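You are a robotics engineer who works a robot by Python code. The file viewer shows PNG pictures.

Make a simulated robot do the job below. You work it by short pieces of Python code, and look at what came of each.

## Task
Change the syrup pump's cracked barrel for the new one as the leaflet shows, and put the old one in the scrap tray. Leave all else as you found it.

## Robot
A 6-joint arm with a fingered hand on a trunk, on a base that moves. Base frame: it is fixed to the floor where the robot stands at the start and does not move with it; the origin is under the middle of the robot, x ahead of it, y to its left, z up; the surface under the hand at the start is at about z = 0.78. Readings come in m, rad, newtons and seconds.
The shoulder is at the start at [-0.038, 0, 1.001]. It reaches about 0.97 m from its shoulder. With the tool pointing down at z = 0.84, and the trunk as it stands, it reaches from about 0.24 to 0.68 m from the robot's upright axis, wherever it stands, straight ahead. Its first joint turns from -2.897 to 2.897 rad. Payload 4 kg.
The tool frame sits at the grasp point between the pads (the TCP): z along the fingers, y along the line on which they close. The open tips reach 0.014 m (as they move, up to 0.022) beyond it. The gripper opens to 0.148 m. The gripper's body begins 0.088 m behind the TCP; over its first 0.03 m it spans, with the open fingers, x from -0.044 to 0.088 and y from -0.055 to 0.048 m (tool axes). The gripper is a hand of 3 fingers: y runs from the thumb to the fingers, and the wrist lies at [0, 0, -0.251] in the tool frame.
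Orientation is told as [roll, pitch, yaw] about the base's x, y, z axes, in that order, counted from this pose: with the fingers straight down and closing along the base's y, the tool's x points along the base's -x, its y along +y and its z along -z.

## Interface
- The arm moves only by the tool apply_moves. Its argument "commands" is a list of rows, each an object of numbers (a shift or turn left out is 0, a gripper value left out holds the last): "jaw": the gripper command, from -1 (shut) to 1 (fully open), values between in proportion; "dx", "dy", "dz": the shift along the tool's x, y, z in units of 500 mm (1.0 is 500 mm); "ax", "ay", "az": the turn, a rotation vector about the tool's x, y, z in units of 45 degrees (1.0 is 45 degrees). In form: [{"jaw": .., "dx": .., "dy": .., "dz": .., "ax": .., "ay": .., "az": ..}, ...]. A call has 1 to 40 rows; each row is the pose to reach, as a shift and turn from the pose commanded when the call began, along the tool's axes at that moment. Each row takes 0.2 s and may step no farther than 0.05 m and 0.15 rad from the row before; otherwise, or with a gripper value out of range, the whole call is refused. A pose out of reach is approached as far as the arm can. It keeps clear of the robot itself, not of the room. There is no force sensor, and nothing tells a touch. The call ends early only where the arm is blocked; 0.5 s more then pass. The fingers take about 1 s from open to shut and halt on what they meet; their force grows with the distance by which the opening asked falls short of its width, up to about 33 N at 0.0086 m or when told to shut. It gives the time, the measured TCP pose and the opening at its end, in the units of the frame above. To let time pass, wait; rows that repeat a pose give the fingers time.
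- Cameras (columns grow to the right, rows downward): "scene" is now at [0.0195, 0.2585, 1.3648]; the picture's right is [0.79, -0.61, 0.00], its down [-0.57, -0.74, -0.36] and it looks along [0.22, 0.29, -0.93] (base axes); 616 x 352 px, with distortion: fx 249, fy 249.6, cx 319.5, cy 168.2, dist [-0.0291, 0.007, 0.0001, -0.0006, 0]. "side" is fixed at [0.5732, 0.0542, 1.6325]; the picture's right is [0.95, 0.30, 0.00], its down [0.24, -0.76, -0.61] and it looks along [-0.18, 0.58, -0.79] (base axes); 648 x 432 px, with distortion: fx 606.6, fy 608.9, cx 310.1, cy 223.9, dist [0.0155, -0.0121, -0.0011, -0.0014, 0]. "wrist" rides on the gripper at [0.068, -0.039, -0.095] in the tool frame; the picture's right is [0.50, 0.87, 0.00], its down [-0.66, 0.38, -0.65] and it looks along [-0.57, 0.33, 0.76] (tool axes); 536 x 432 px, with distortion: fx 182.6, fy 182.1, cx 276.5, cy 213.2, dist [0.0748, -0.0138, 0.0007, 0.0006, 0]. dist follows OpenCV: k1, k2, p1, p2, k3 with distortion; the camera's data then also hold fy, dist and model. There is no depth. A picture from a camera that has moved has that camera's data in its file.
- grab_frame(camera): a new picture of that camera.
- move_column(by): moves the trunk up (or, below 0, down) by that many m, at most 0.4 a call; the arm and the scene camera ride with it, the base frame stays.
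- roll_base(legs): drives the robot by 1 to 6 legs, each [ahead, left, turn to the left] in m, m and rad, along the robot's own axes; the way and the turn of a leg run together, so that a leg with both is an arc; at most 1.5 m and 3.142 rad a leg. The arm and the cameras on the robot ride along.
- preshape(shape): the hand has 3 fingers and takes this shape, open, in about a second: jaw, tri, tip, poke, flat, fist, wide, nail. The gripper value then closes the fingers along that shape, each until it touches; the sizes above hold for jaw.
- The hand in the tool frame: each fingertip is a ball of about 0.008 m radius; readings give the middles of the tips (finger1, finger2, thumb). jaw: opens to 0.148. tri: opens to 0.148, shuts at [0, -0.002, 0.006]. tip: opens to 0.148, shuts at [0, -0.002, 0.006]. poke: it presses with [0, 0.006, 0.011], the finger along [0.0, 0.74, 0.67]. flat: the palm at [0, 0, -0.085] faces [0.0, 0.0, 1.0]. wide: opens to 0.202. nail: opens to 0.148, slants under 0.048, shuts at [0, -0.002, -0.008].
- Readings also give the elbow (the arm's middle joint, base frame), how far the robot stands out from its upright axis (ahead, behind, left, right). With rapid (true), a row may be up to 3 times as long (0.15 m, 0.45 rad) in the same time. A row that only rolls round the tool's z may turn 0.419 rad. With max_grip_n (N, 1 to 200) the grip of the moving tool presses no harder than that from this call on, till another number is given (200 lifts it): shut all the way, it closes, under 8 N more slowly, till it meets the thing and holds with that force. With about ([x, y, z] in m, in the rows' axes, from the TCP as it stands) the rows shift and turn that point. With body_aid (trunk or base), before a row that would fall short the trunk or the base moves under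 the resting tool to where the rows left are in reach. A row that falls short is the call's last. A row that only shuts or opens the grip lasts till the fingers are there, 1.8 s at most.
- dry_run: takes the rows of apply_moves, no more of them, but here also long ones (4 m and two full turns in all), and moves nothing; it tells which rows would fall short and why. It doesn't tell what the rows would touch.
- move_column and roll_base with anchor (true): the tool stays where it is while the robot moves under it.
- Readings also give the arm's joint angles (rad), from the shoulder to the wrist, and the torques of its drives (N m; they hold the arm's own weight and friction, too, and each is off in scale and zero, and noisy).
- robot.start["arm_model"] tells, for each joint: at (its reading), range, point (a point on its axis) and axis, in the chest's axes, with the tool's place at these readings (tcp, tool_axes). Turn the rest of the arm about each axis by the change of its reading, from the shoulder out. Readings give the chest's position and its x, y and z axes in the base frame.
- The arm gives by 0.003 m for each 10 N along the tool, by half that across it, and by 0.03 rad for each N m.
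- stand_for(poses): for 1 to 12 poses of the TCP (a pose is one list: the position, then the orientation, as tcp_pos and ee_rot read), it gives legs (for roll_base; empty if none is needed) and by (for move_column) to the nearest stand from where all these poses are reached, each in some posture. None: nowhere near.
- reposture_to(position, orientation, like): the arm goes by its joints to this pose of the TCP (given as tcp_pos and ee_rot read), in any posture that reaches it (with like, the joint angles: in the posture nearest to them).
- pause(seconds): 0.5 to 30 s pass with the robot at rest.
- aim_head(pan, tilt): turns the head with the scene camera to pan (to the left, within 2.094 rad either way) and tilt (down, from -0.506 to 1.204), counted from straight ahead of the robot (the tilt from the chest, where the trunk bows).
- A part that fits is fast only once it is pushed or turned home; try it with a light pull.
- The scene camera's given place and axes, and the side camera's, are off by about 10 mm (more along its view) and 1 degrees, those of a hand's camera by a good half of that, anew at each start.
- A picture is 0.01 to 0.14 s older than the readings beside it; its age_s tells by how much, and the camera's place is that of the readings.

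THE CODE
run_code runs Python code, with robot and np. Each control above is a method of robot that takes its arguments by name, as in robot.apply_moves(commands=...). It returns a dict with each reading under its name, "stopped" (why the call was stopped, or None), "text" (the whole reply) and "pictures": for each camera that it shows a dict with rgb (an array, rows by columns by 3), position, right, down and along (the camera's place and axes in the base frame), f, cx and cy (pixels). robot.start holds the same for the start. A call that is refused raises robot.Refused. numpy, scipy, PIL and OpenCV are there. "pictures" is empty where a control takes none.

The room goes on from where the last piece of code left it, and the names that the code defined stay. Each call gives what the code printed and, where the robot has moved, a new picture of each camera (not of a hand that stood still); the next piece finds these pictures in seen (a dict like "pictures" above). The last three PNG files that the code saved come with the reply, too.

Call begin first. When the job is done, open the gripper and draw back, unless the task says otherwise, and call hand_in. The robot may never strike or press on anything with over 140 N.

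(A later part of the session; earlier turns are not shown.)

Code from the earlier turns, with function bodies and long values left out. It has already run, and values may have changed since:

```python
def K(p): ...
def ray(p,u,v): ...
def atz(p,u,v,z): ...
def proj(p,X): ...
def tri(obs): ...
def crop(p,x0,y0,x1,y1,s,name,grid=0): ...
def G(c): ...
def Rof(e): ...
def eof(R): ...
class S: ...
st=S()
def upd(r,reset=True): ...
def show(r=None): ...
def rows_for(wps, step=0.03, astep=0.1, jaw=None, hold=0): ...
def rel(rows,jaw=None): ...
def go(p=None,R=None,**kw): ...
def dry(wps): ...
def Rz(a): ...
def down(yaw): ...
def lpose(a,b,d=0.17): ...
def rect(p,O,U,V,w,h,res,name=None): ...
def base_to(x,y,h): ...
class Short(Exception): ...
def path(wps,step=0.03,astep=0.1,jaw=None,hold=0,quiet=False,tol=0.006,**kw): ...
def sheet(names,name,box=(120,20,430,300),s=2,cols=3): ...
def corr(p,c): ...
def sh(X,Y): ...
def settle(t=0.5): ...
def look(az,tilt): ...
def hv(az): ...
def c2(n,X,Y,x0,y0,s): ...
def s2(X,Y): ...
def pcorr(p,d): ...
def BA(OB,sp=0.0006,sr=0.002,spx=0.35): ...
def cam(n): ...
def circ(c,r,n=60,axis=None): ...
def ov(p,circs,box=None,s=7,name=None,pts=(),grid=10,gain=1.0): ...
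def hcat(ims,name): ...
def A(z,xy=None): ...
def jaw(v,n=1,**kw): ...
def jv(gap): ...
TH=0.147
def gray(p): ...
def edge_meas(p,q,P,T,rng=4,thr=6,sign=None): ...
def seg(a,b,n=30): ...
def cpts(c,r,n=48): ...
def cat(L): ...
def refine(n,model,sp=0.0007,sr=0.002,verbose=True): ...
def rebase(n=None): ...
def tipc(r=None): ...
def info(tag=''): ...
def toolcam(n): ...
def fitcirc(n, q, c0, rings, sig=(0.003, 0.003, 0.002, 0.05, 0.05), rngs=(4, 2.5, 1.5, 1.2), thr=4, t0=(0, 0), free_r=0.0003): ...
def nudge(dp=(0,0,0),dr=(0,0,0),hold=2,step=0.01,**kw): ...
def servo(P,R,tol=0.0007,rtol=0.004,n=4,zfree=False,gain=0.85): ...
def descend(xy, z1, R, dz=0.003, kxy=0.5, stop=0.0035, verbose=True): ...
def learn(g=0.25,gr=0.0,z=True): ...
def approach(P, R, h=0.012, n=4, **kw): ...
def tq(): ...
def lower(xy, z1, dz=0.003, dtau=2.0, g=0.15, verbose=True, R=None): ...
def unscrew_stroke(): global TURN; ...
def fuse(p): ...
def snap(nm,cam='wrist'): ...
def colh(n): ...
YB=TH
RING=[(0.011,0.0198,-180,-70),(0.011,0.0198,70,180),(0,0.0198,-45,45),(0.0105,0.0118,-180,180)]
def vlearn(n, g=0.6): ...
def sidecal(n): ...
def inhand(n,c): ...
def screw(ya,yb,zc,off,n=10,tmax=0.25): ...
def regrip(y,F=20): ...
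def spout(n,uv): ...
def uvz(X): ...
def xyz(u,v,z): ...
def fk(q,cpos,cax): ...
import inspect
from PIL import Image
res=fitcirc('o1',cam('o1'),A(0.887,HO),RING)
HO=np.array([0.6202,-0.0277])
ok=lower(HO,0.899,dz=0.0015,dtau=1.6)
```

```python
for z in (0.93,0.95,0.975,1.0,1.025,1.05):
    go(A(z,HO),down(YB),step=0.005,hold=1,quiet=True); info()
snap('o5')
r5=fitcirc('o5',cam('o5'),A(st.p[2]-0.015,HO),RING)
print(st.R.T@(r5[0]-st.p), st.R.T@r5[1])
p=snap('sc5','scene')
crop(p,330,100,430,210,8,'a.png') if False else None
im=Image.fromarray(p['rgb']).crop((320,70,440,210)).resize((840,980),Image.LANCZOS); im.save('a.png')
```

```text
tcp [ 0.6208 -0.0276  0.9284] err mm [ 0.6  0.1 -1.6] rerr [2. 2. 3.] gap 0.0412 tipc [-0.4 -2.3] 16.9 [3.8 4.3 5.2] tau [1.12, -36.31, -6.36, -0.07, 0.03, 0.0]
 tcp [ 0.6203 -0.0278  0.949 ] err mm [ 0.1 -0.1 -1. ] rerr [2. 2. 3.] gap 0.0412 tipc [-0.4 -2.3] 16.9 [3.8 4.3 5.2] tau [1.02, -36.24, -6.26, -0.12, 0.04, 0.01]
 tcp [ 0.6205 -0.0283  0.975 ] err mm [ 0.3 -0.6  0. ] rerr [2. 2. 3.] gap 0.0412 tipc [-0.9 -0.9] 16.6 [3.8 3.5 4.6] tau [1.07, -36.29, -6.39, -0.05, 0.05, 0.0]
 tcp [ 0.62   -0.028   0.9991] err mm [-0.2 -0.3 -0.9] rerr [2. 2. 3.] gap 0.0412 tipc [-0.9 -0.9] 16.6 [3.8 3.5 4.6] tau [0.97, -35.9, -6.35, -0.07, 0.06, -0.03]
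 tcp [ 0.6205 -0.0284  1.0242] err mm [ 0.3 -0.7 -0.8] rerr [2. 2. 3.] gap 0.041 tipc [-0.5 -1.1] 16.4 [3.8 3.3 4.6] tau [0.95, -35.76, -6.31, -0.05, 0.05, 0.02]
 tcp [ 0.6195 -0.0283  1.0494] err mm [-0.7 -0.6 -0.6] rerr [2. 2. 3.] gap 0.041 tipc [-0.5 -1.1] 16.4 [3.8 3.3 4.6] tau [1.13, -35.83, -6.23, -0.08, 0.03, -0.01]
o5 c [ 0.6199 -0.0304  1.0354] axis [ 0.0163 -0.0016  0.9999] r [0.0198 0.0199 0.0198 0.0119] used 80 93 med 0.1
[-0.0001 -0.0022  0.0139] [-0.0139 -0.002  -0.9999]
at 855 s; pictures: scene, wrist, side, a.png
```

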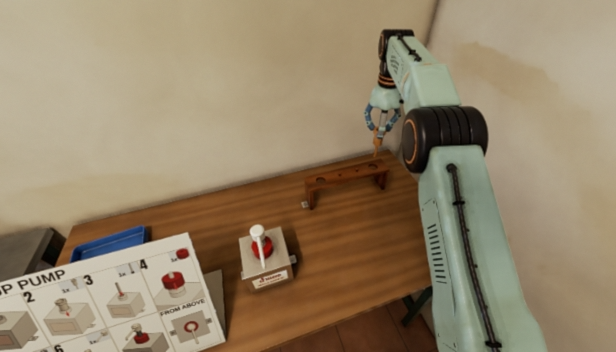

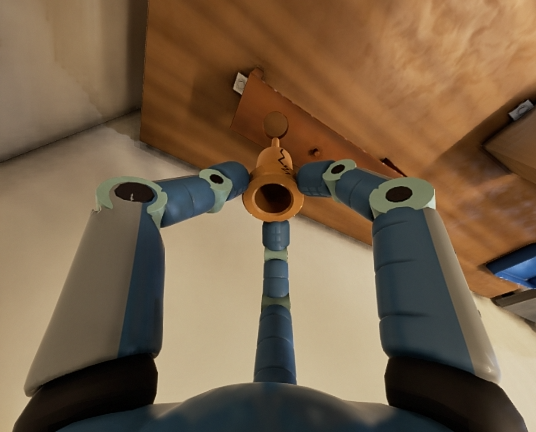

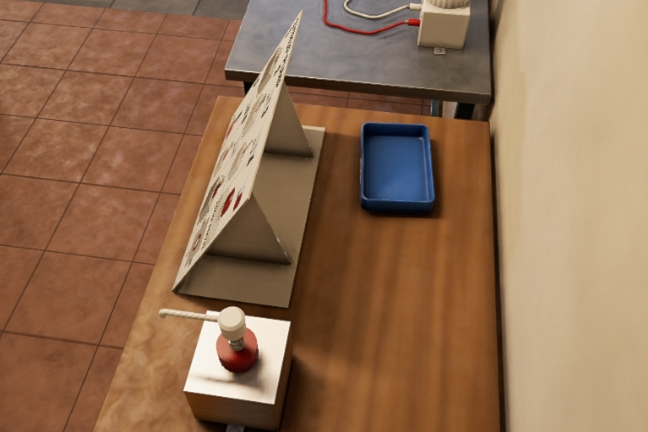

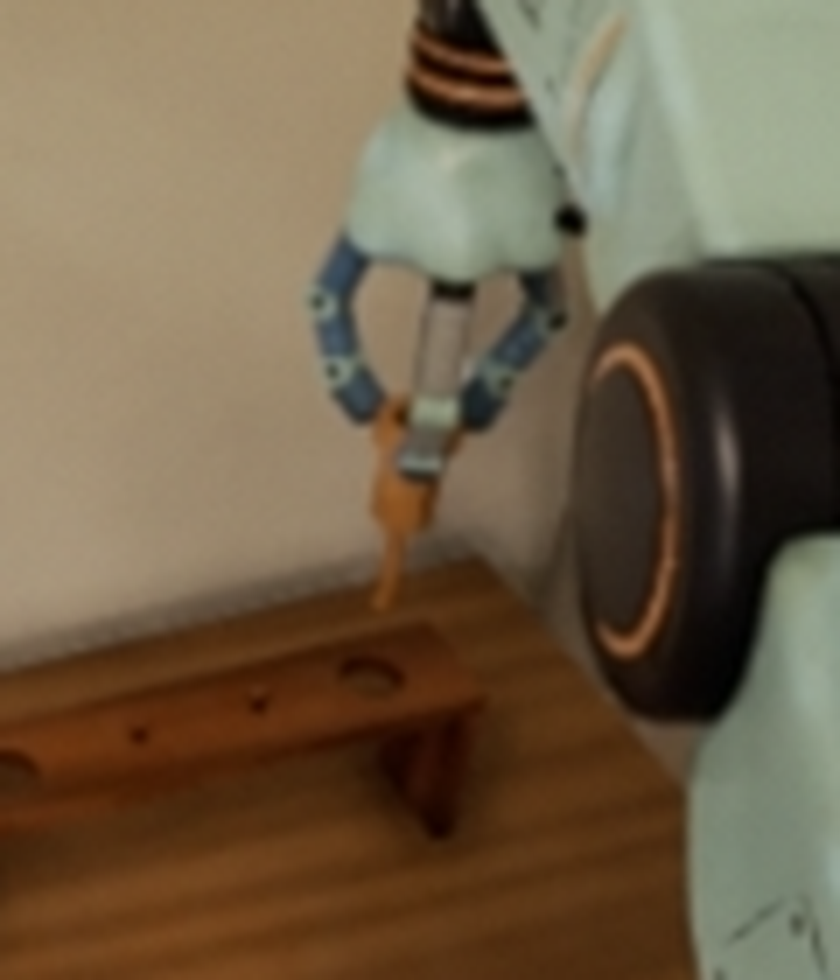

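```python
am=robot.start['arm_model']; print(am)
r=st.r; print([k for k in r.keys()])
q=np.array(r['joint angles']) if 'joint angles' in r else None
cp=np.array(r['chest position']); ca=np.array(r['chest axes'])
out=fk(q,cp,ca)
print(type(out), len(out)); print(out)
```

```text
{'at': [-0.58137, -0.17785, 0.0, 1.84691, -0.1117, 1.30847, -0.96918], 'range': [[-2.86234, 2.86234], [-1.46608, 2.05949], [0.0, 0.0], [0.03491, 2.56563], [-2.86234, 2.86234], [-2.00713, 2.00713], [-3.00197, 3.00197]], 'point': [[0.03, 0.0, -0.1675], [0.03, 0.0, 0.0], [0.0134, -0.0109, 0.1105], [0.0059, -0.0158, 0.3752], [0.101, 0.0467, 0.4022], [0.2965, 0.1751, 0.3792], [0.3102, 0.1751, 0.3105]], 'axis': [[0.0, 0.0, -1.0], [-0.5492, 0.8357, 0.0], [0.0, 0.0, 0.0], [-0.5492, 0.8357, 0.0], [0.8317, 0.5465, -0.0981], [-0.5549, 0.8245, -0.111], [0.1961, 0.0, -0.9806]], 'slides': [False, False, False, False, False, False, False], 'tcp': [0.3457, 0.1751, 0.1333], 'tool_axes': [[-0.9806, 0.0001, -0.1961], [0.0001, 1.0, 0.0001], [0.1961, 0.0, -0.9806]]}
['stopped', 'text', 'time', 'tcp_pos', 'ee_rot', 'finger_gap', 'shape', 'fingertips', 'joint angles', 'joint torques', 'elbow', "joints allow a turn about the tool's z of", 'trunk travel left (down, up)', 'robot x, y, heading', 'stands out', 'chest position', 'chest axes', 'head pan, tilt', 'pictures']
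<class 'tuple'> 2
(array([[-0.0757,  0.0908,  0.933 ],
       [-0.0502,  0.0946,  1.0985],
       [ 0.0432,  0.079 ,  1.1588],
       [ 0.2809,  0.0369,  1.2677],
       [ 0.3903,  0.0167,  1.3039],
       [ 0.6205, -0.0302,  1.3   ],
       [ 0.6202, -0.03  ,  1.23  ],
       [ 0.6194, -0.0298,  1.0493]]), array([[-0.989 , -0.148 , -0.0045],
       [-0.148 ,  0.989 ,  0.0014],
       [ 0.0043,  0.0022, -1.    ]]))
at 855 s; pictures: none, as the robot has not moved
```

```python
from scipy.optimize import least_squares
from scipy.spatial.transform import Rotation as Rot
rng_=np.array(am['range']); idx=[0,1,3,4,5,6]
b0=np.array(r['robot x, y, heading'])
cp_l=Rz(-b0[2])@(cp-np.array([b0[0],b0[1],0])); ca_l=(Rz(-b0[2])@ca.T).T
def chest(bu,bv,h,dz=0):
    B=xyz(bu,bv,0); return Rz(h)@(cp_l+np.array([-0.25*dz,0,dz]))+B,(Rz(h)@ca_l.T).T
def ik(P,R,c,a,q0):
    def f(x):
        q=np.zeros(7); q[idx]=x
        pts,Rt=fk(q,c,a)
        return np.r_[pts[7]-P,0.3*Rot.from_matrix(Rt@R.T).as_rotvec()]
    s=least_squares(f,np.clip(np.array(q0)[idx],rng_[idx,0]+1e-3,rng_[idx,1]-1e-3),bounds=(rng_[idx,0],rng_[idx,1]))
    q=np.zeros(7); q[idx]=s.x
    return q,np.linalg.norm(s.fun)
# obstacles in uvz
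LE=np.array([[0.266+(0.418-0.266)*t,v,0.78+(1.035-0.78)*t] for t in np.linspace(0,1,14) for v in np.linspace(0.45,0.874,22)]+[[0.459-(0.459-0.39)*t,v,0.78+(0.99-0.78)*t] for t in np.linspace(0,1,10) for v in (0.5,0.8)])
PU=np.array([[0.42,0.311,z] for z in (0.9,0.94,0.98)]+[[0.33,0.311,0.97],[0.47,0.36,0.89]])
def segd(P,a,b):
    d=b-a; t=np.clip((P-a)@d/(d@d),0,1); return np.linalg.norm(P-(a+t[:,None]*d),axis=1).min()
def clear(pts):
    U=[np.array(uvz(p)) for p in pts]
    segs=[(1,3),(3,4),(4,5),(5,6),(6,7)]
    return min(segd(LE,U[i],U[j]) for i,j in segs),min(segd(PU,U[i],U[j]) for i,j in segs)
def tilted(az,tilt,roll):
    # z axis toward azimuth az, tilt from vertical; roll=0: tool y pointing downward-back (thumb on top)
    h=np.array([np.cos(az),np.sin(az),0]); z=h*np.sin(tilt)+np.array([0,0,-np.cos(tilt)])
    y=-(h*np.cos(tilt)+np.array([0,0,np.sin(tilt)])); x=np.cross(y,z)
    return np.c_[x,y,z]@Rz(roll)
print(np.linalg.norm(np.array(uvz(xyz(0.1,0.2,0.3)))-[0.1,0.2,0.3]), ca.T[:,0])
q_now=np.array(r['joint angles'])
for tilt in (50,58):
  for daz in (90,80,70):
    az=TH+np.radians(daz); t=np.radians(tilt)
    tip=xyz(0.606,0.765,0)+hv(az)*0.05; tip[2]=0.787
    for bv in (0.1,0.2,0.3,0.4):
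      for dz in (0,0.06):
        best=None
        for roll in (0,120,-120):
            R=tilted(az,t,np.radians(roll)); P=tip-R[:,2]*0.114
            c,a=chest(0.0,bv,TH,dz)
            q,e=ik(P,R,c,a,[-0.4,0.9,0,0.8,1.0,1.2,-1.0])
            if e<1e-3:
                pts,_=fk(q,c,a); print(tilt,daz,bv,dz,roll,np.round(q,2),np.round(clear(pts),3),np.round(uvz(pts[5]),3))
                break
```

```text
2.7755575615628914e-17 [ 0.9769  0.148  -0.1542]
50 90 0.3 0 0 [-0.35  1.12  0.    0.87  1.    0.95  1.31] [0.095 0.221] [0.606 0.536 1.021]
50 90 0.3 0.06 0 [-0.34  1.32  0.    0.63  0.98  0.98  1.35] [0.087 0.216] [0.606 0.536 1.021]
50 90 0.4 0 0 [-0.21  1.02  0.    1.07  1.05  1.    1.12] [0.109 0.25 ] [0.606 0.536 1.021]
50 90 0.4 0.06 0 [-0.2   1.19  0.    0.9   1.04  1.01  1.13] [0.108 0.25 ] [0.606 0.536 1.021]
50 80 0.2 0 0 [-0.51  1.16  0.    0.8   1.    0.7   1.55] [0.072 0.197] [0.566 0.539 1.021]
50 80 0.2 0.06 0 [-0.5   1.37  0.    0.53  0.95  0.75  1.61] [0.063 0.189] [0.566 0.539 1.021]
50 80 0.3 0 0 [-0.38  1.01  0.    1.13  1.17  0.73  1.23] [0.092 0.232] [0.566 0.539 1.021]
50 80 0.3 0.06 0 [-0.37  1.17  0.    0.97  1.17  0.74  1.23] [0.091 0.233] [0.566 0.539 1.021]
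50 80 0.4 0 0 [-0.23  0.92  0.    1.3   1.22  0.81  1.05] [0.099 0.242] [0.566 0.539 1.021]
50 80 0.4 0.06 0 [-0.22  1.08  0.    1.16  1.23  0.81  1.03] [0.101 0.242] [0.566 0.539 1.021]
50 70 0.1 0 0 [-0.67  1.4   0.    0.33  0.62  0.62  2.16] [0.025 0.126] [0.528 0.549 1.021]
50 70 0.2 0 0 [-0.56  1.06  0.    1.02  1.17  0.48  1.48] [0.065 0.215] [0.528 0.549 1.021]
50 70 0.2 0.06 0 [-0.54  1.23  0.    0.85  1.16  0.49  1.48] [0.063 0.216] [0.528 0.549 1.021]
50 70 0.3 0 0 [-0.42  0.93  0.    1.31  1.4   0.55  1.13] [0.075 0.238] [0.528 0.549 1.021]
50 70 0.3 0.06 0 [-0.4   1.08  0.    1.17  1.43  0.56  1.09] [0.076 0.238] [0.528 0.549 1.021]
50 70 0.4 0 0 [-0.26  0.85  0.    1.47  1.45  0.65  0.94] [0.079 0.238] [0.528 0.549 1.021]
50 70 0.4 0.06 0 [-0.25  1.    0.    1.35  1.48  0.66  0.9 ] [0.082 0.238] [0.528 0.549 1.021]
58 90 0.2 0 0 [-0.44  1.37  0.    0.46  1.08  0.98  1.43] [0.043 0.124] [0.606 0.506 0.98 ]
58 90 0.3 0 0 [-0.31  1.17  0.    0.9   1.2   1.    1.12] [0.074 0.189] [0.606 0.506 0.98 ]
58 90 0.3 0.06 0 [-0.3   1.38  0.    0.63  1.17  1.03  1.18] [0.062 0.181] [0.606 0.506 0.98 ]
58 90 0.4 0 0 [-0.16  1.09  0.    1.07  1.2   1.08  0.97] [0.088 0.211] [0.606 0.506 0.98 ]
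58 90 0.4 0.06 0 [-0.16  1.27  0.    0.86  1.19  1.09  1.  ] [0.083 0.21 ] [0.606 0.506 0.98 ]
58 80 0.2 0 0 [-0.47  1.17  0.    0.91  1.34  0.72  1.2 ] [0.053 0.168] [0.561 0.51  0.98 ]
58 80 0.2 0.06 0 [-0.46  1.37  0.    0.66  1.28  0.74  1.27] [0.044 0.163] [0.561 0.51  0.98 ]
58 80 0.3 0 0 [-0.34  1.05  0.    1.18  1.43  0.81  0.96] [0.07  0.194] [0.561 0.51  0.98 ]
58 80 0.3 0.06 0 [-0.32  1.21  0.    1.    1.42  0.82  0.97] [0.068 0.194] [0.561 0.51  0.98 ]
58 80 0.4 0 0 [-0.18  0.98  0.    1.32  1.41  0.91  0.84] [0.077 0.197] [0.561 0.51  0.98 ]
58 80 0.4 0.06 0 [-0.17  1.14  0.    1.16  1.41  0.92  0.83] [0.078 0.197] [0.561 0.51  0.98 ]
58 70 0.1 0 0 [-0.65  1.28  0.    0.69  1.26  0.45  1.5 ] [0.016 0.145] [0.517 0.521 0.98 ]
58 70 0.2 0 0 [-0.52  1.08  0.    1.13  1.66  0.54  0.98] [0.04  0.183] [0.517 0.521 0.98 ]
58 70 0.2 0.06 0 [-0.5   1.24  0.    0.96  1.63  0.55  1.  ] [0.039 0.184] [0.517 0.521 0.98 ]
58 70 0.3 0 0 [-0.38  0.97  0.    1.38  1.73  0.66  0.77] [0.05  0.191] [0.517 0.521 0.98 ]
58 70 0.3 0.06 0 [-0.36  1.12  0.    1.23  1.73  0.67  0.76] [0.051 0.191] [0.517 0.521 0.98 ]
58 70 0.4 0 0 [-0.21  0.9   0.    1.52  1.68  0.78  0.68] [0.056 0.191] [0.517 0.521 0.98 ]
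58 70 0.4 0.06 0 [-0.21  1.06  0.    1.38  1.69  0.79  0.66] [0.057 0.191] [0.517 0.521 0.98 ]
at 855 s; pictures: none, as the robot has not moved
```

```python
for tilt in (45,52,58):
  for daz in (96,105):
    az=TH+np.radians(daz); t=np.radians(tilt)
    tip=xyz(0.606,0.765,0)+hv(az)*0.055; tip[2]=0.787
    for bv in (0.4,0.5,0.6,0.7):
      for dz in (0,0.06):
            R=tilted(az,t,0); P=tip-R[:,2]*0.114
            c,a=chest(0.0,bv,TH,dz)
            q,e=ik(P,R,c,a,[-0.2,0.9,0,0.8,1.0,1.2,1.0])
            if e<1e-3:
                pts,_=fk(q,c,a); print(tilt,daz,bv,dz,np.round(q,2),np.round(clear(pts),3),np.round(uvz(pts[5]),3),np.round(uvz(pts[4]),3))
```

```text
45 96 0.4 0 [-0.24  1.07  0.    0.9   0.86  1.09  1.26] [0.12  0.267] [0.627 0.563 1.045] [0.433 0.511 1.167]
45 96 0.4 0.06 [-0.24  1.25  0.    0.69  0.85  1.11  1.28] [0.115 0.268] [0.627 0.563 1.045] [0.43  0.512 1.161]
45 96 0.5 0 [-0.1   1.01  0.    1.02  0.87  1.15  1.11] [0.129 0.295] [0.627 0.563 1.045] [0.436 0.543 1.18 ]
45 96 0.5 0.06 [-0.09  1.17  0.    0.85  0.87  1.16  1.11] [0.128 0.295] [0.627 0.563 1.045] [0.435 0.544 1.179]
45 96 0.6 0 [0.05 1.   0.   1.04 0.84 1.25 1.01] [0.13  0.299] [0.627 0.563 1.045] [0.437 0.575 1.182]
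45 96 0.6 0.06 [0.05 1.17 0.   0.87 0.84 1.25 1.01] [0.129 0.299] [0.627 0.563 1.045] [0.436 0.574 1.181]
45 96 0.7 0 [0.2  1.05 0.   0.94 0.79 1.38 0.95] [0.123 0.3  ] [0.627 0.563 1.045] [0.434 0.607 1.172]
45 96 0.7 0.06 [0.2  1.22 0.   0.75 0.79 1.39 0.97] [0.12 0.3 ] [0.627 0.563 1.045] [0.432 0.605 1.169]
45 105 0.4 0 [-0.24  1.23  0.    0.55  0.78  1.33  1.3 ] [0.093 0.231] [0.659 0.569 1.045] [0.446 0.514 1.128]
45 105 0.5 0 [-0.1   1.13  0.    0.76  0.78  1.34  1.13] [0.119 0.292] [0.659 0.569 1.045] [0.451 0.547 1.152]
45 105 0.5 0.06 [-0.1   1.36  0.    0.45  0.77  1.4   1.18] [0.102 0.281] [0.659 0.569 1.045] [0.443 0.547 1.135]
45 105 0.6 0 [0.04 1.11 0.   0.79 0.76 1.43 1.02] [0.122 0.31 ] [0.659 0.569 1.045] [0.451 0.579 1.155]
45 105 0.6 0.06 [0.04 1.33 0.   0.51 0.75 1.47 1.06] [0.108 0.306] [0.659 0.569 1.045] [0.445 0.579 1.142]
45 105 0.7 0 [0.19 1.18 0.   0.67 0.72 1.57 0.96] [0.109 0.314] [0.659 0.569 1.045] [0.448 0.611 1.141]
52 96 0.4 0 [-0.2   1.12  0.    0.9   1.    1.14  1.14] [0.102 0.241] [0.63  0.534 1.012] [0.44  0.492 1.143]
52 96 0.4 0.06 [-0.19  1.32  0.    0.65  0.98  1.17  1.17] [0.093 0.236] [0.63  0.534 1.012] [0.434 0.492 1.134]
52 96 0.5 0 [-0.05  1.07  0.    0.99  0.98  1.22  1.01] [0.11  0.258] [0.63  0.534 1.012] [0.443 0.523 1.153]
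52 96 0.5 0.06 [-0.05  1.25  0.    0.78  0.97  1.24  1.03] [0.105 0.257] [0.63  0.534 1.012] [0.439 0.523 1.148]
52 96 0.6 0 [0.1  1.08 0.   0.98 0.93 1.34 0.94] [0.108 0.263] [0.63  0.534 1.012] [0.443 0.554 1.151]
52 96 0.6 0.06 [0.09 1.26 0.   0.76 0.93 1.35 0.97] [0.103 0.262] [0.63  0.534 1.012] [0.439 0.554 1.146]
52 96 0.7 0 [0.24 1.15 0.   0.84 0.87 1.48 0.92] [0.097 0.264] [0.63  0.534 1.012] [0.438 0.586 1.137]
52 96 0.7 0.06 [0.23 1.36 0.   0.56 0.87 1.52 0.97] [0.084 0.263] [0.63  0.534 1.012] [0.43  0.585 1.124]
52 105 0.4 0 [-0.2   1.32  0.    0.46  0.89  1.39  1.25] [0.061 0.203] [0.666 0.54  1.012] [0.451 0.495 1.095]
52 105 0.5 0 [-0.06  1.22  0.    0.67  0.88  1.43  1.08] [0.088 0.257] [0.666 0.54  1.012] [0.457 0.527 1.118]
52 105 0.6 0 [0.08 1.23 0.   0.65 0.85 1.54 1.  ] [0.086 0.273] [0.666 0.54  1.012] [0.457 0.559 1.116]
52 105 0.7 0 [0.22 1.37 0.   0.36 0.82 1.74 1.02] [0.048 0.273] [0.666 0.54  1.012] [0.448 0.592 1.083]
58 96 0.4 0 [-0.17  1.17  0.    0.87  1.11  1.2   1.05] [0.084 0.215] [0.633 0.512 0.98 ] [0.445 0.478 1.118]
58 96 0.4 0.06 [-0.16  1.4   0.    0.57  1.08  1.24  1.12] [0.068 0.206] [0.633 0.512 0.98 ] [0.435 0.478 1.103]
58 96 0.5 0 [-0.02  1.14  0.    0.95  1.07  1.29  0.95] [0.09  0.228] [0.633 0.512 0.98 ] [0.448 0.508 1.126]
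58 96 0.5 0.06 [-0.02  1.34  0.    0.69  1.06  1.32  1.  ] [0.079 0.225] [0.633 0.512 0.98 ] [0.441 0.508 1.116]
58 96 0.6 0 [0.13 1.16 0.   0.9  1.01 1.42 0.9 ] [0.086 0.233] [0.633 0.512 0.98 ] [0.447 0.539 1.121]
58 96 0.6 0.06 [0.12 1.37 0.   0.62 1.   1.45 0.96] [0.073 0.23 ] [0.633 0.512 0.98 ] [0.438 0.539 1.109]
58 96 0.7 0 [0.27 1.25 0.   0.72 0.95 1.58 0.91] [0.068 0.235] [0.633 0.512 0.98 ] [0.44  0.57  1.101]
58 105 0.4 0 [-0.17  1.48  0.    0.21  0.98  1.5   1.29] [0.009 0.164] [0.672 0.519 0.98 ] [0.449 0.481 1.044]
58 105 0.5 0 [-0.03  1.33  0.    0.53  0.97  1.52  1.08] [0.051 0.227] [0.672 0.519 0.98 ] [0.46  0.513 1.081]
58 105 0.6 0 [0.11 1.37 0.   0.45 0.93 1.65 1.03] [0.039 0.238] [0.672 0.519 0.98 ] [0.457 0.545 1.072]
at 855 s; pictures: none, as the robot has not moved
```

```python
go(xyz(0.60,uvz(st.p)[1]+0.02,1.07),down(YB),step=0.01,hold=1,quiet=True); info()
B=xyz(-0.008,0.30,0); rr=base_to(B[0],B[1],TH); info(); print(st.r['stopped'], st.r['robot x, y, heading'], uvz(np.r_[st.r['robot x, y, heading'][:2],0]), uvz(st.p))
```

```text
tcp [ 0.6065 -0.01    1.0715] err mm [-1.5 -0.2  1.5] rerr [2. 2. 3.] gap 0.041 tipc [-0.5 -1.1] 16.4 [3.8 3.3 4.6] tau [1.2, -34.52, -6.1, -0.05, -0.06, -0.04]
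t 858.2 tcp [0.5728, 0.1861, 1.0709] rot [0.0, 0.003, 0.145] gap 0.0403 stopped None
  q [0.33, 0.764, 0.0, 0.7, 0.051, 1.532, -1.899] tau [1.1, -35.26, 0.0, -6.07, -0.04, -0.01, -0.04] base [-0.0533, 0.2956, 0.143]
 tcp [0.5728 0.1861 1.0709] err mm [0. 0. 0.] rerr [0. 0. 0.] gap 0.0403 tipc [-0.9 -0.9] 16.6 [3.8 4.9 4.6] tau [1.1, -35.26, -6.07, -0.04, -0.01, -0.04]
None [-0.0533, 0.2956, 0.143] [-0.0094  0.3002  0.    ] [0.5939 0.1002 1.0709]
at 858 s; pictures: scene, wrist, side
```

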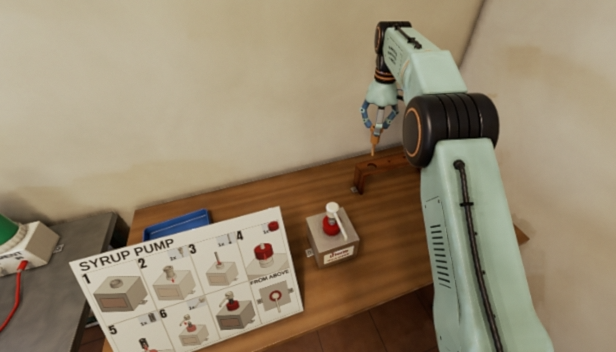

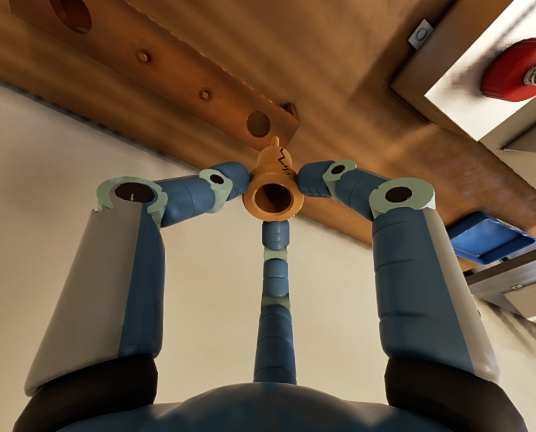

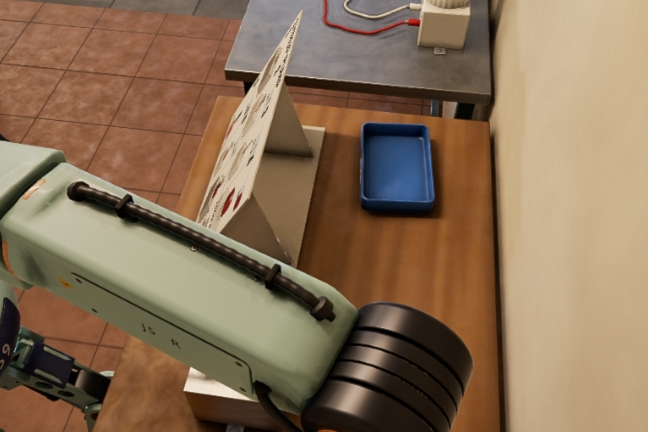

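```python
B=xyz(-0.008,0.50,0); rr=base_to(B[0],B[1],TH); info(); print(st.r['stopped'], st.r['robot x, y, heading'], uvz(np.r_[st.r['robot x, y, heading'][:2],0]), uvz(st.p))
snap('o6')
r6=fitcirc('o6',cam('o6'),st.p+st.R@np.array([0,-0.002,0.014]),RING)
print(st.R.T@(r6[0]-st.p), st.R.T@r6[1])
rr=robot.aim_head(pan=-0.15,tilt=0.7); upd(rr)
```

```text
t 860.9 tcp [0.5459, 0.385, 1.0703] rot [0.002, 0.003, 0.151] gap 0.0403 stopped None
  q [0.332, 0.766, 0.0, 0.7, 0.051, 1.532, -1.899] tau [0.98, -35.34, 0.03, -6.07, -0.11, -0.03, -0.01] base [-0.0833, 0.4945, 0.15]
 tcp [0.5459 0.385  1.0703] err mm [0. 0. 0.] rerr [0. 0. 0.] gap 0.0403 tipc [-0.9 -0.9] 16.6 [3.8 4.9 4.6] tau [0.98, -35.34, -6.07, -0.11, -0.03, -0.01]
None [-0.0833, 0.4945, 0.15] [-0.01    0.5014  0.    ] [0.5964 0.3009 1.0703]
o6 c [0.5458 0.3838 1.0551] axis [ 0.0206 -0.0064  0.9998] r [0.0198 0.0197 0.0198 0.0118] used 88 93 med 0.1
[ 0.0003 -0.0012  0.0152] [-0.0164 -0.0074 -0.9998]
at 862 s; pictures: scene, wrist, side
```

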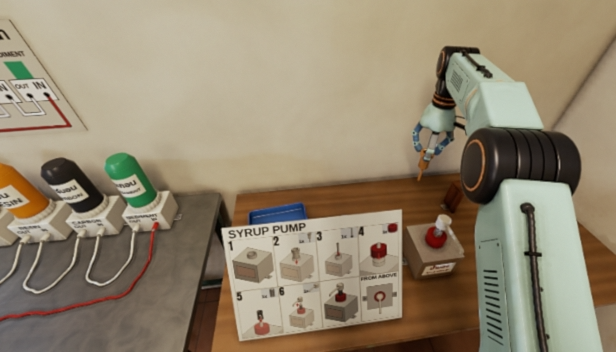

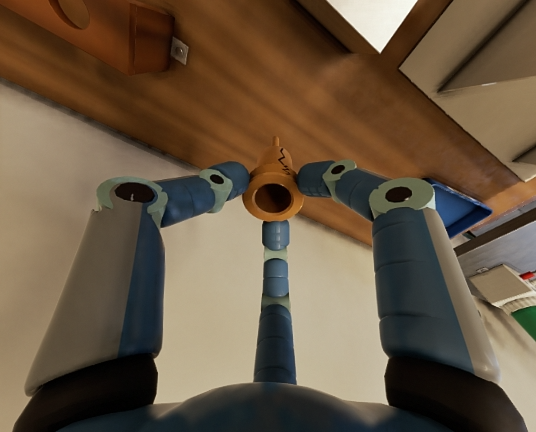

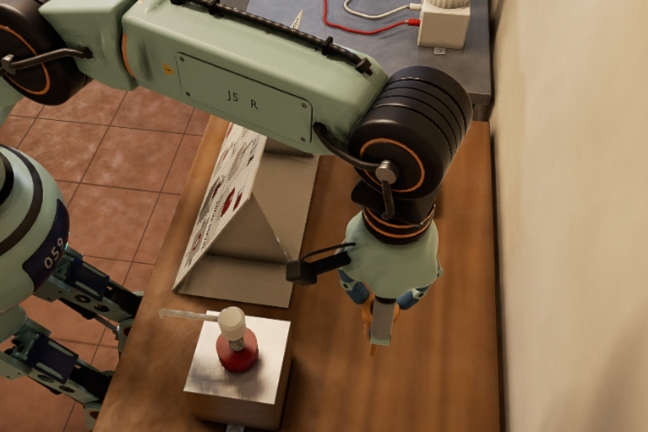

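```python
W=[(xyz(0.595,0.45,1.06),down(YB)),(xyz(0.585,0.62,1.03),down(YB))]
print(dry(W))
path(W,step=0.015,hold=2); info()
p=snap('t1')
Image.fromarray(p['rgb']).resize((1608,1296),Image.LANCZOS).save('a.png')
```

```text
every row is in reach
fingertips at the last pose, as now bent (base frame): [[0.465, 0.708, 1.026], [0.506, 0.715, 1.025], [0.491, 0.673, 1.025]]
{'stopped': None, 'text': 'every row is in reach\nfingertips at the last pose, as now bent (base frame): [[0.465, 0.708, 1.026], [0.506, 0.715, 1.025], [0.491, 0.673, 1.025]]', 'every row is in reach': '', 'fingertips at the last pose, as now bent (base frame)': [[0.465, 0.708, 1.026], [0.506, 0.715, 1.025], [0.491, 0.673, 1.025]], 'pictures': {}}
t 866.9 tcp [0.4863, 0.6965, 1.0302] rot [0.002, 0.003, 0.151] gap 0.0405 stopped None
  q [-0.192, 0.632, 0.0, 1.058, -0.03, 1.302, -1.372] tau [-0.36, -33.68, -0.02, -5.91, 0.04, -0.11, -0.07] base [-0.0834, 0.4947, 0.15]
  err mm [-1.5786 -2.4989  0.2   ] rot err [0.0015 0.0033 0.004 ]
 tcp [0.4863 0.6965 1.0302] err mm [-1.6 -2.5  0.2] rerr [2. 3. 4.] gap 0.0405 tipc [-0.4 -0.6] 16.9 [4.8 4.4 4.6] tau [-0.36, -33.68, -5.91, 0.04, -0.11, -0.07]
at 867 s; pictures: scene, wrist, side, a.png
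```

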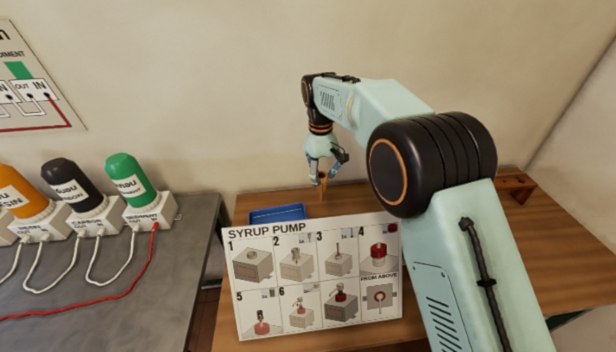

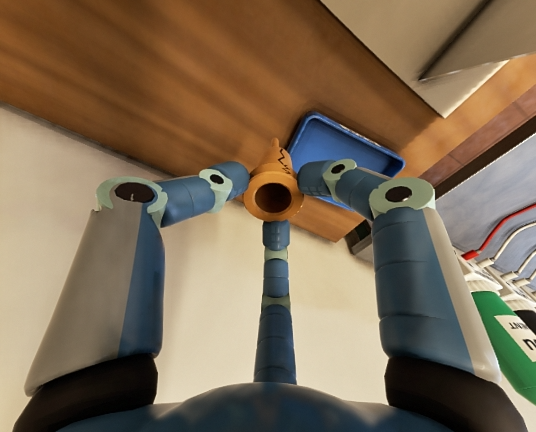

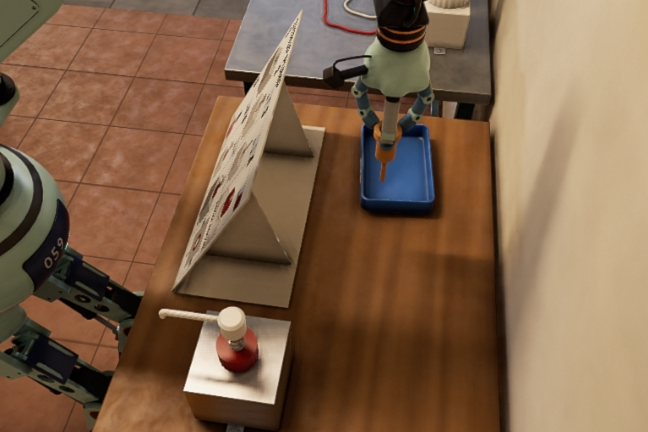

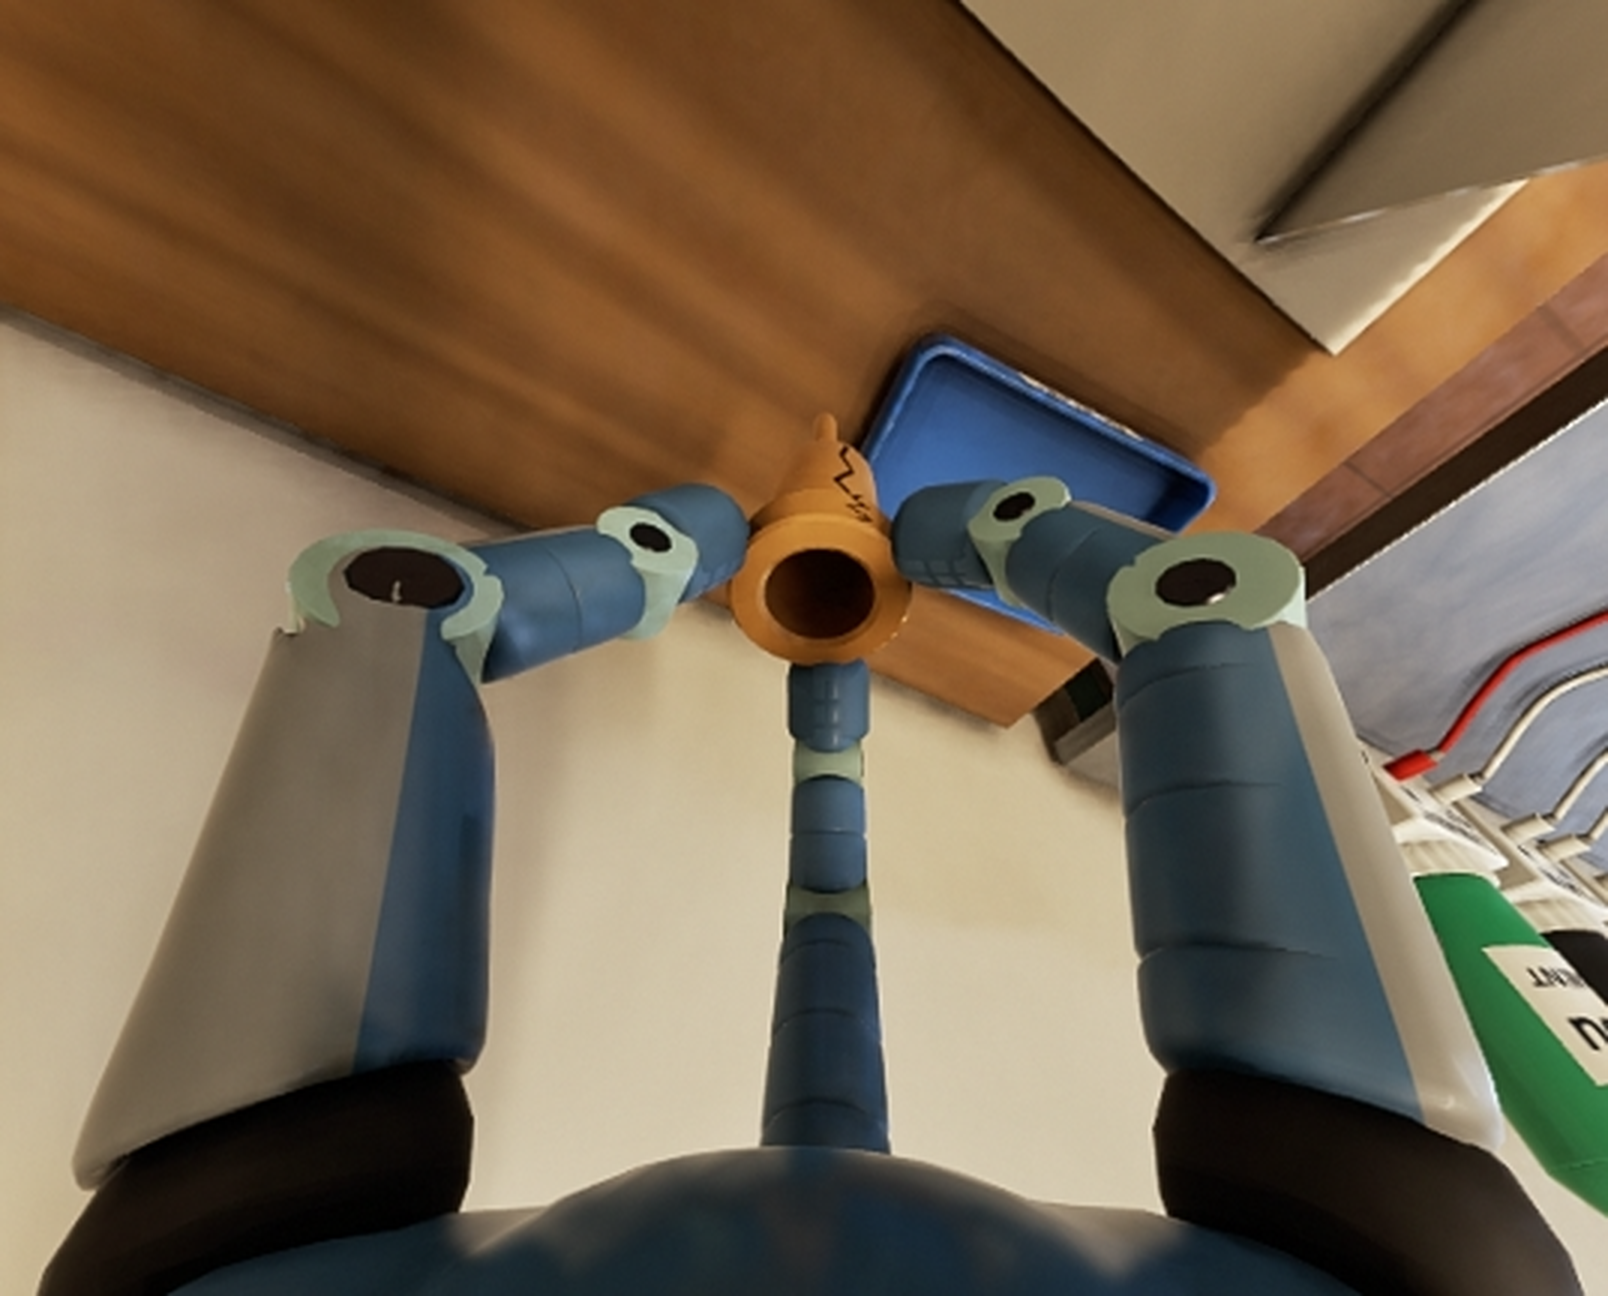

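```python
c=cam('t1')
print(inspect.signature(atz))
for px in ((311,109),(407.5,163.5),(287,149)):
    try: print(np.round(uvz(atz(c,px,0.815)),4))
    except Exception as e:
        print(np.round(uvz(atz(c,px[0],px[1],0.815)),4))
r6=fitcirc('t1',cam('t1'),st.p+st.R@np.array([0,-0.002,0.014]),RING)
print(st.R.T@(r6[0]-st.p), st.R.T@r6[1])
AZ=TH+np.radians(93); TIP=xyz(0.606,0.765,0)+hv(AZ)*0.052
def pose(tilt,ztip,tip=None):
    R=tilted(AZ,np.radians(tilt),0); T=(TIP if tip is None else tip).copy(); T[2]=ztip
    return T-R[:,2]*0.115,R
print(uvz(TIP))
r=st.r; cp=np.array(r['chest position']); ca=np.array(r['chest axes'])
q=[-0.3,0.8,0,1,0,1.3,1.8]
T0=xyz(0.606,0.74,0)
for tl,z,tp in ((0,0.89,T0),(15,0.87,T0+(TIP-T0)*0.3),(30,0.85,T0+(TIP-T0)*0.6),(45,0.83,TIP),(52,0.81,TIP),(52,0.786,TIP),(56,0.786,TIP)):
    P,R=pose(tl,z,tp); q,e=ik(P,R,cp,ca,q); pts,_=fk(q,cp,ca)
    print(tl,z,np.round(uvz(P),3),np.round(q,2),round(e,4),np.round(clear(pts),3))
```

```text
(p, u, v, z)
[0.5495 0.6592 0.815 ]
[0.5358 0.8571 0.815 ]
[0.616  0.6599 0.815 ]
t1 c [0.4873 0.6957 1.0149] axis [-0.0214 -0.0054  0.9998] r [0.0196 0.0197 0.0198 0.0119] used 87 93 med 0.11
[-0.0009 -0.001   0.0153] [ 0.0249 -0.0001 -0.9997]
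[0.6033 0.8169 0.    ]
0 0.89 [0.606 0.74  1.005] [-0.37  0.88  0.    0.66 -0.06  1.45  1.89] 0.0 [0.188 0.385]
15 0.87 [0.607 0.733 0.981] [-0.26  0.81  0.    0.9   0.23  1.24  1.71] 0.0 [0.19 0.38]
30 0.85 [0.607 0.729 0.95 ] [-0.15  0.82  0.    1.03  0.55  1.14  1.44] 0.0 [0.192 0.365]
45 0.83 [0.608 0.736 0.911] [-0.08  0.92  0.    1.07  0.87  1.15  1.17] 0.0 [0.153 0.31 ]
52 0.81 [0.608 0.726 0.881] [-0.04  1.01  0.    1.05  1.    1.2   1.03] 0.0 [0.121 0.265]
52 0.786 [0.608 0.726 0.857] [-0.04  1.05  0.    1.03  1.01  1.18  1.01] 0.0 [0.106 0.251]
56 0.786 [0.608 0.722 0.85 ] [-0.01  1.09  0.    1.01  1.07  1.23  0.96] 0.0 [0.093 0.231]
at 867 s; pictures: none, as the robot has not moved
```

```python
def pose(tilt,ztip,tip=None):
    R=tilted(AZ,np.radians(tilt),np.radians(-120)); T=(TIP if tip is None else tip).copy(); T[2]=ztip
    return T-R[:,2]*0.115,R
T0=xyz(0.606,0.75,0)
P,R=pose(0,0.85,T0)
print(np.degrees(Rot.from_matrix(R@st.R.T).as_rotvec()))
W=[(xyz(0.606,0.75,0.99),down(YB))]
print(dry(W+[pose(0,0.85,T0),pose(25,0.84,(T0+TIP)/2),pose(50,0.83),pose(52,0.786)])['text'])
path(W,step=0.008,hold=1,quiet=True); info()
path([(P,R)],step=0.006,astep=0.05,hold=2); info()
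snap('t2')
r6=fitcirc('t2',cam('t2'),st.p+st.R@np.array([0,-0.002,0.014]),RING)
print(st.R.T@(r6[0]-st.p), st.R.T@r6[1])
```

```text
[ -0.1735  -0.1277 -57.2289]
every row is in reach
fingertips at the last pose, as now bent (base frame): [[0.49, 0.826, 0.873], [0.516, 0.808, 0.845], [0.473, 0.799, 0.843]]
every row is in reach
fingertips at the last pose, as now bent (base frame): [[0.49, 0.826, 0.873], [0.516, 0.808, 0.845], [0.473, 0.799, 0.843]]
 tcp [0.4895 0.8302 0.9889] err mm [-0.1 -0.5 -1.1] rerr [2. 3. 4.] gap 0.0408 tipc [ 0.4 -1. ] 16.5 [4.8 3.8 4.6] tau [-1.09, -37.11, -6.2, -0.04, 0.05, -0.05]
t 875.9 tcp [0.4887, 0.8323, 0.9646] rot [-0.001, 0.001, -0.849] gap 0.0405 stopped None
  q [-0.377, 0.92, 0.0, 0.709, -0.056, 1.372, -0.185] tau [-1.02, -37.77, -0.05, -6.08, 0.02, -0.11, -0.04] base [-0.0834, 0.4947, 0.15]
  err mm [-0.9109  1.6273 -0.4   ] rot err [ 0.0001  0.0014 -0.0012]
 tcp [0.4887 0.8323 0.9646] err mm [-0.9  1.6 -0.4] rerr [ 0.  1. -1.] gap 0.0405 tipc [ 0.  -1.2] 16.3 [4.6 3.8 4.6] tau [-1.02, -37.77, -6.08, 0.02, -0.11, -0.04]
t2 c [0.4882 0.8306 0.9502] axis [-0.0134 -0.0011  0.9999] r [0.0197 0.0198 0.0198 0.0118] used 85 93 med 0.1
[-0.001  -0.0015  0.0144] [ 0.009  -0.0118 -0.9999]
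at 876 s; pictures: scene, wrist, side
```

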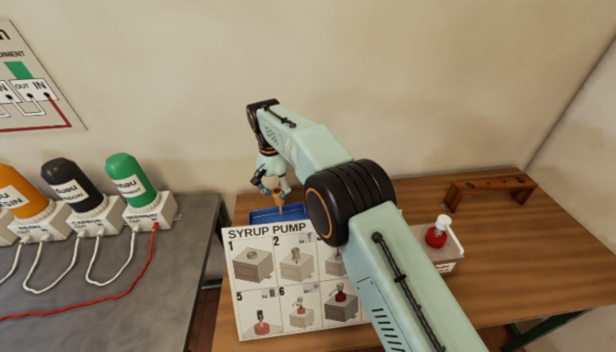

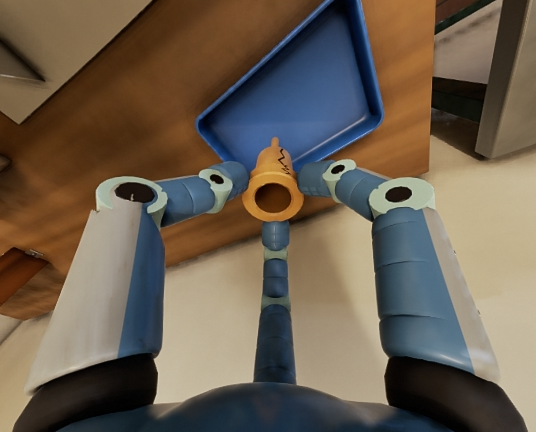

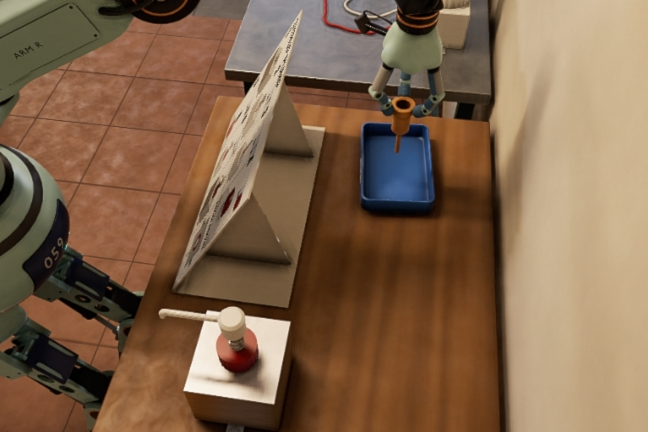

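```python
def clr():
    r=st.r; pts,_=fk(np.array(r['joint angles']),np.array(r['chest position']),np.array(r['chest axes']))
    print('clear',np.round(clear(pts),3),'elbow',np.round(uvz(pts[3]),3),'wrist',np.round(uvz(pts[5]),3),'chest',r['chest position'])
W=[pose(t,z,T0+(TIP-T0)*s) for t,z,s in ((10,0.845,0.25),(20,0.835,0.5),(30,0.825,0.75),(40,0.815,1.0))]
path(W,step=0.006,astep=0.035,hold=2); info(); clr()
p=snap('s7','side'); Image.fromarray(p['rgb']).crop((100,0,560,330)).resize((1380,990),Image.LANCZOS).save('a.png')
```

```text
t 880.4 tcp [0.49, 0.8262, 0.9028] rot [0.399, 0.589, -0.725] gap 0.0405 stopped None
  q [-0.12, 0.913, 0.0, 1.063, 0.78, 1.101, -0.852] tau [-0.75, -37.34, -0.04, -5.36, 0.57, 0.13, 0.03] base [-0.0834, 0.4947, 0.15]
  err mm [-1.755   2.1755 -0.2951] rot err [ 0.0002 -0.002  -0.0004]
 tcp [0.49   0.8262 0.9028] err mm [-1.8  2.2 -0.3] rerr [ 0. -2. -0.] gap 0.0405 tipc [ 0.  -1.2] 16.3 [4.6 3.8 4.6] tau [-0.75, -37.34, -5.36, 0.57, 0.13, 0.03]
clear [0.156 0.327] elbow [0.305 0.542 1.246] wrist [0.615 0.583 1.095] chest [-0.1416, 0.4858, 1.1028]
at 880 s; pictures: scene, wrist, side, a.png
```

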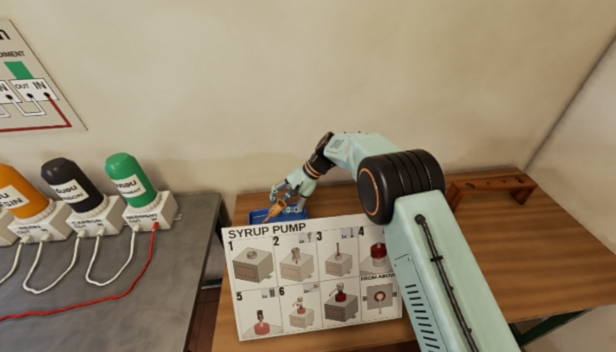

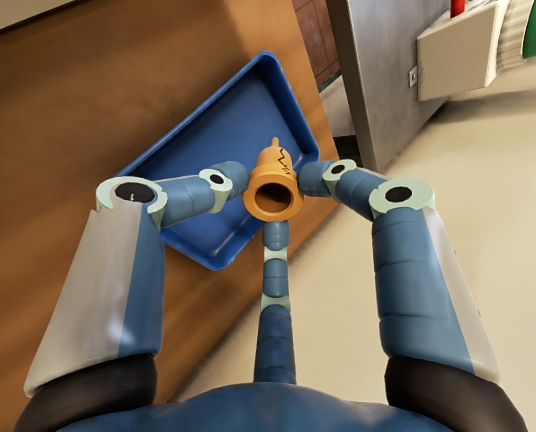

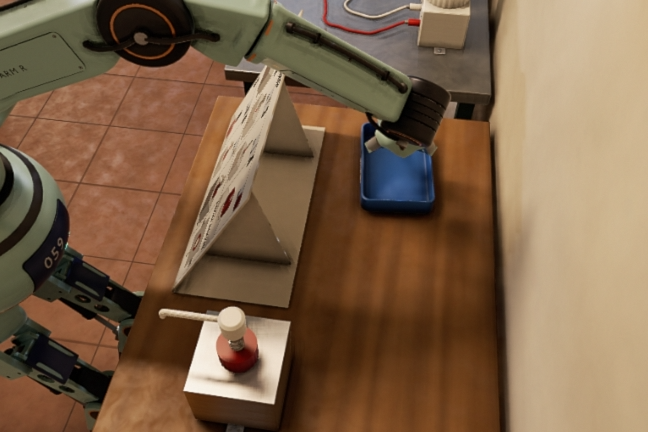

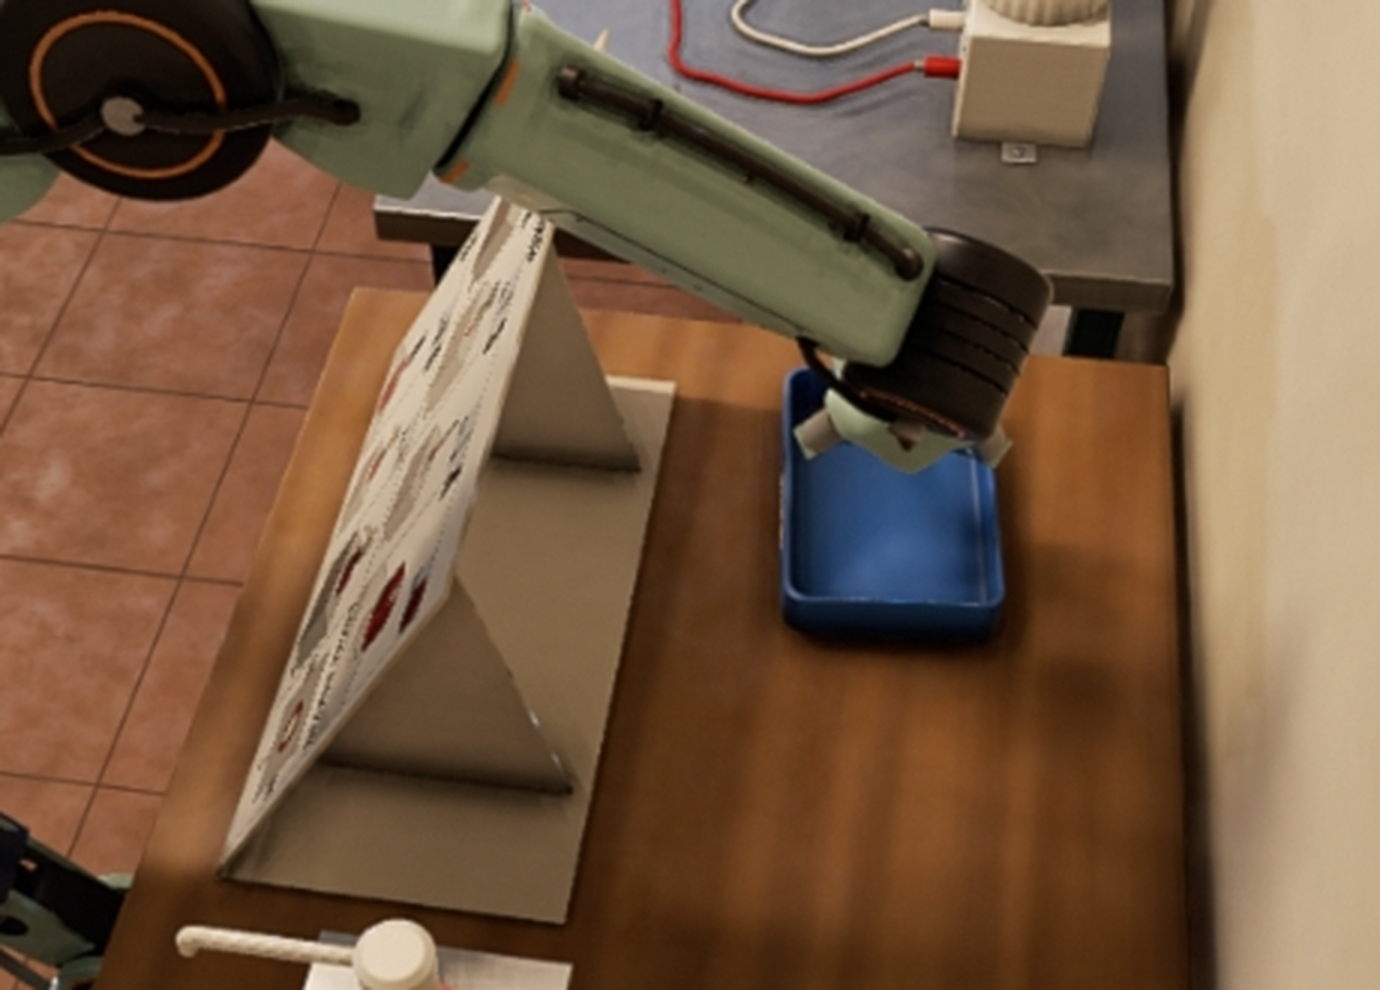

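```python
W=[pose(48,0.81),pose(55,0.805)]
path(W,step=0.005,astep=0.03,hold=2); info(); clr()
snap('t3')
r6=fitcirc('t3',cam('t3'),st.p+st.R@np.array([0,-0.002,0.014]),RING,t0=(0,0)) if False else None
tipw=st.p+st.R[:,2]*0.115; print('tip',np.round(uvz(tipw),4))
p=snap('s8','side'); Image.fromarray(p['rgb']).crop((100,0,560,330)).resize((1380,990),Image.LANCZOS).save('a.png')
p=snap('c8','scene'); Image.fromarray(p['rgb']).crop((200,110,460,270)).resize((1300,800),Image.LANCZOS).save('b.png')
```

```text
t 882.9 tcp [0.4944, 0.8038, 0.8715] rot [0.618, 0.79, -0.582] gap 0.0404 stopped None
  q [-0.021, 1.049, 0.0, 1.031, 1.051, 1.229, -1.101] tau [-0.41, -37.52, 0.0, -5.18, 0.67, 0.37, 0.01] base [-0.0834, 0.4947, 0.15]
  err mm [-1.3717 -0.3443  0.5387] rot err [-0.0005  0.0019  0.0023]
 tcp [0.4944 0.8038 0.8715] err mm [-1.4 -0.3  0.5] rerr [-1.  2.  2.] gap 0.0404 tipc [-0.5 -0.9] 16.6 [4.6 4.6 4.6] tau [-0.41, -37.52, -5.18, 0.67, 0.37, 0.01]
clear [0.108 0.247] elbow [0.324 0.511 1.197] wrist [0.619 0.519 1.014] chest [-0.1415, 0.4858, 1.1028]
tip [0.6015 0.8168 0.8055]
at 883 s; pictures: scene, wrist, side, a.png, b.png
```

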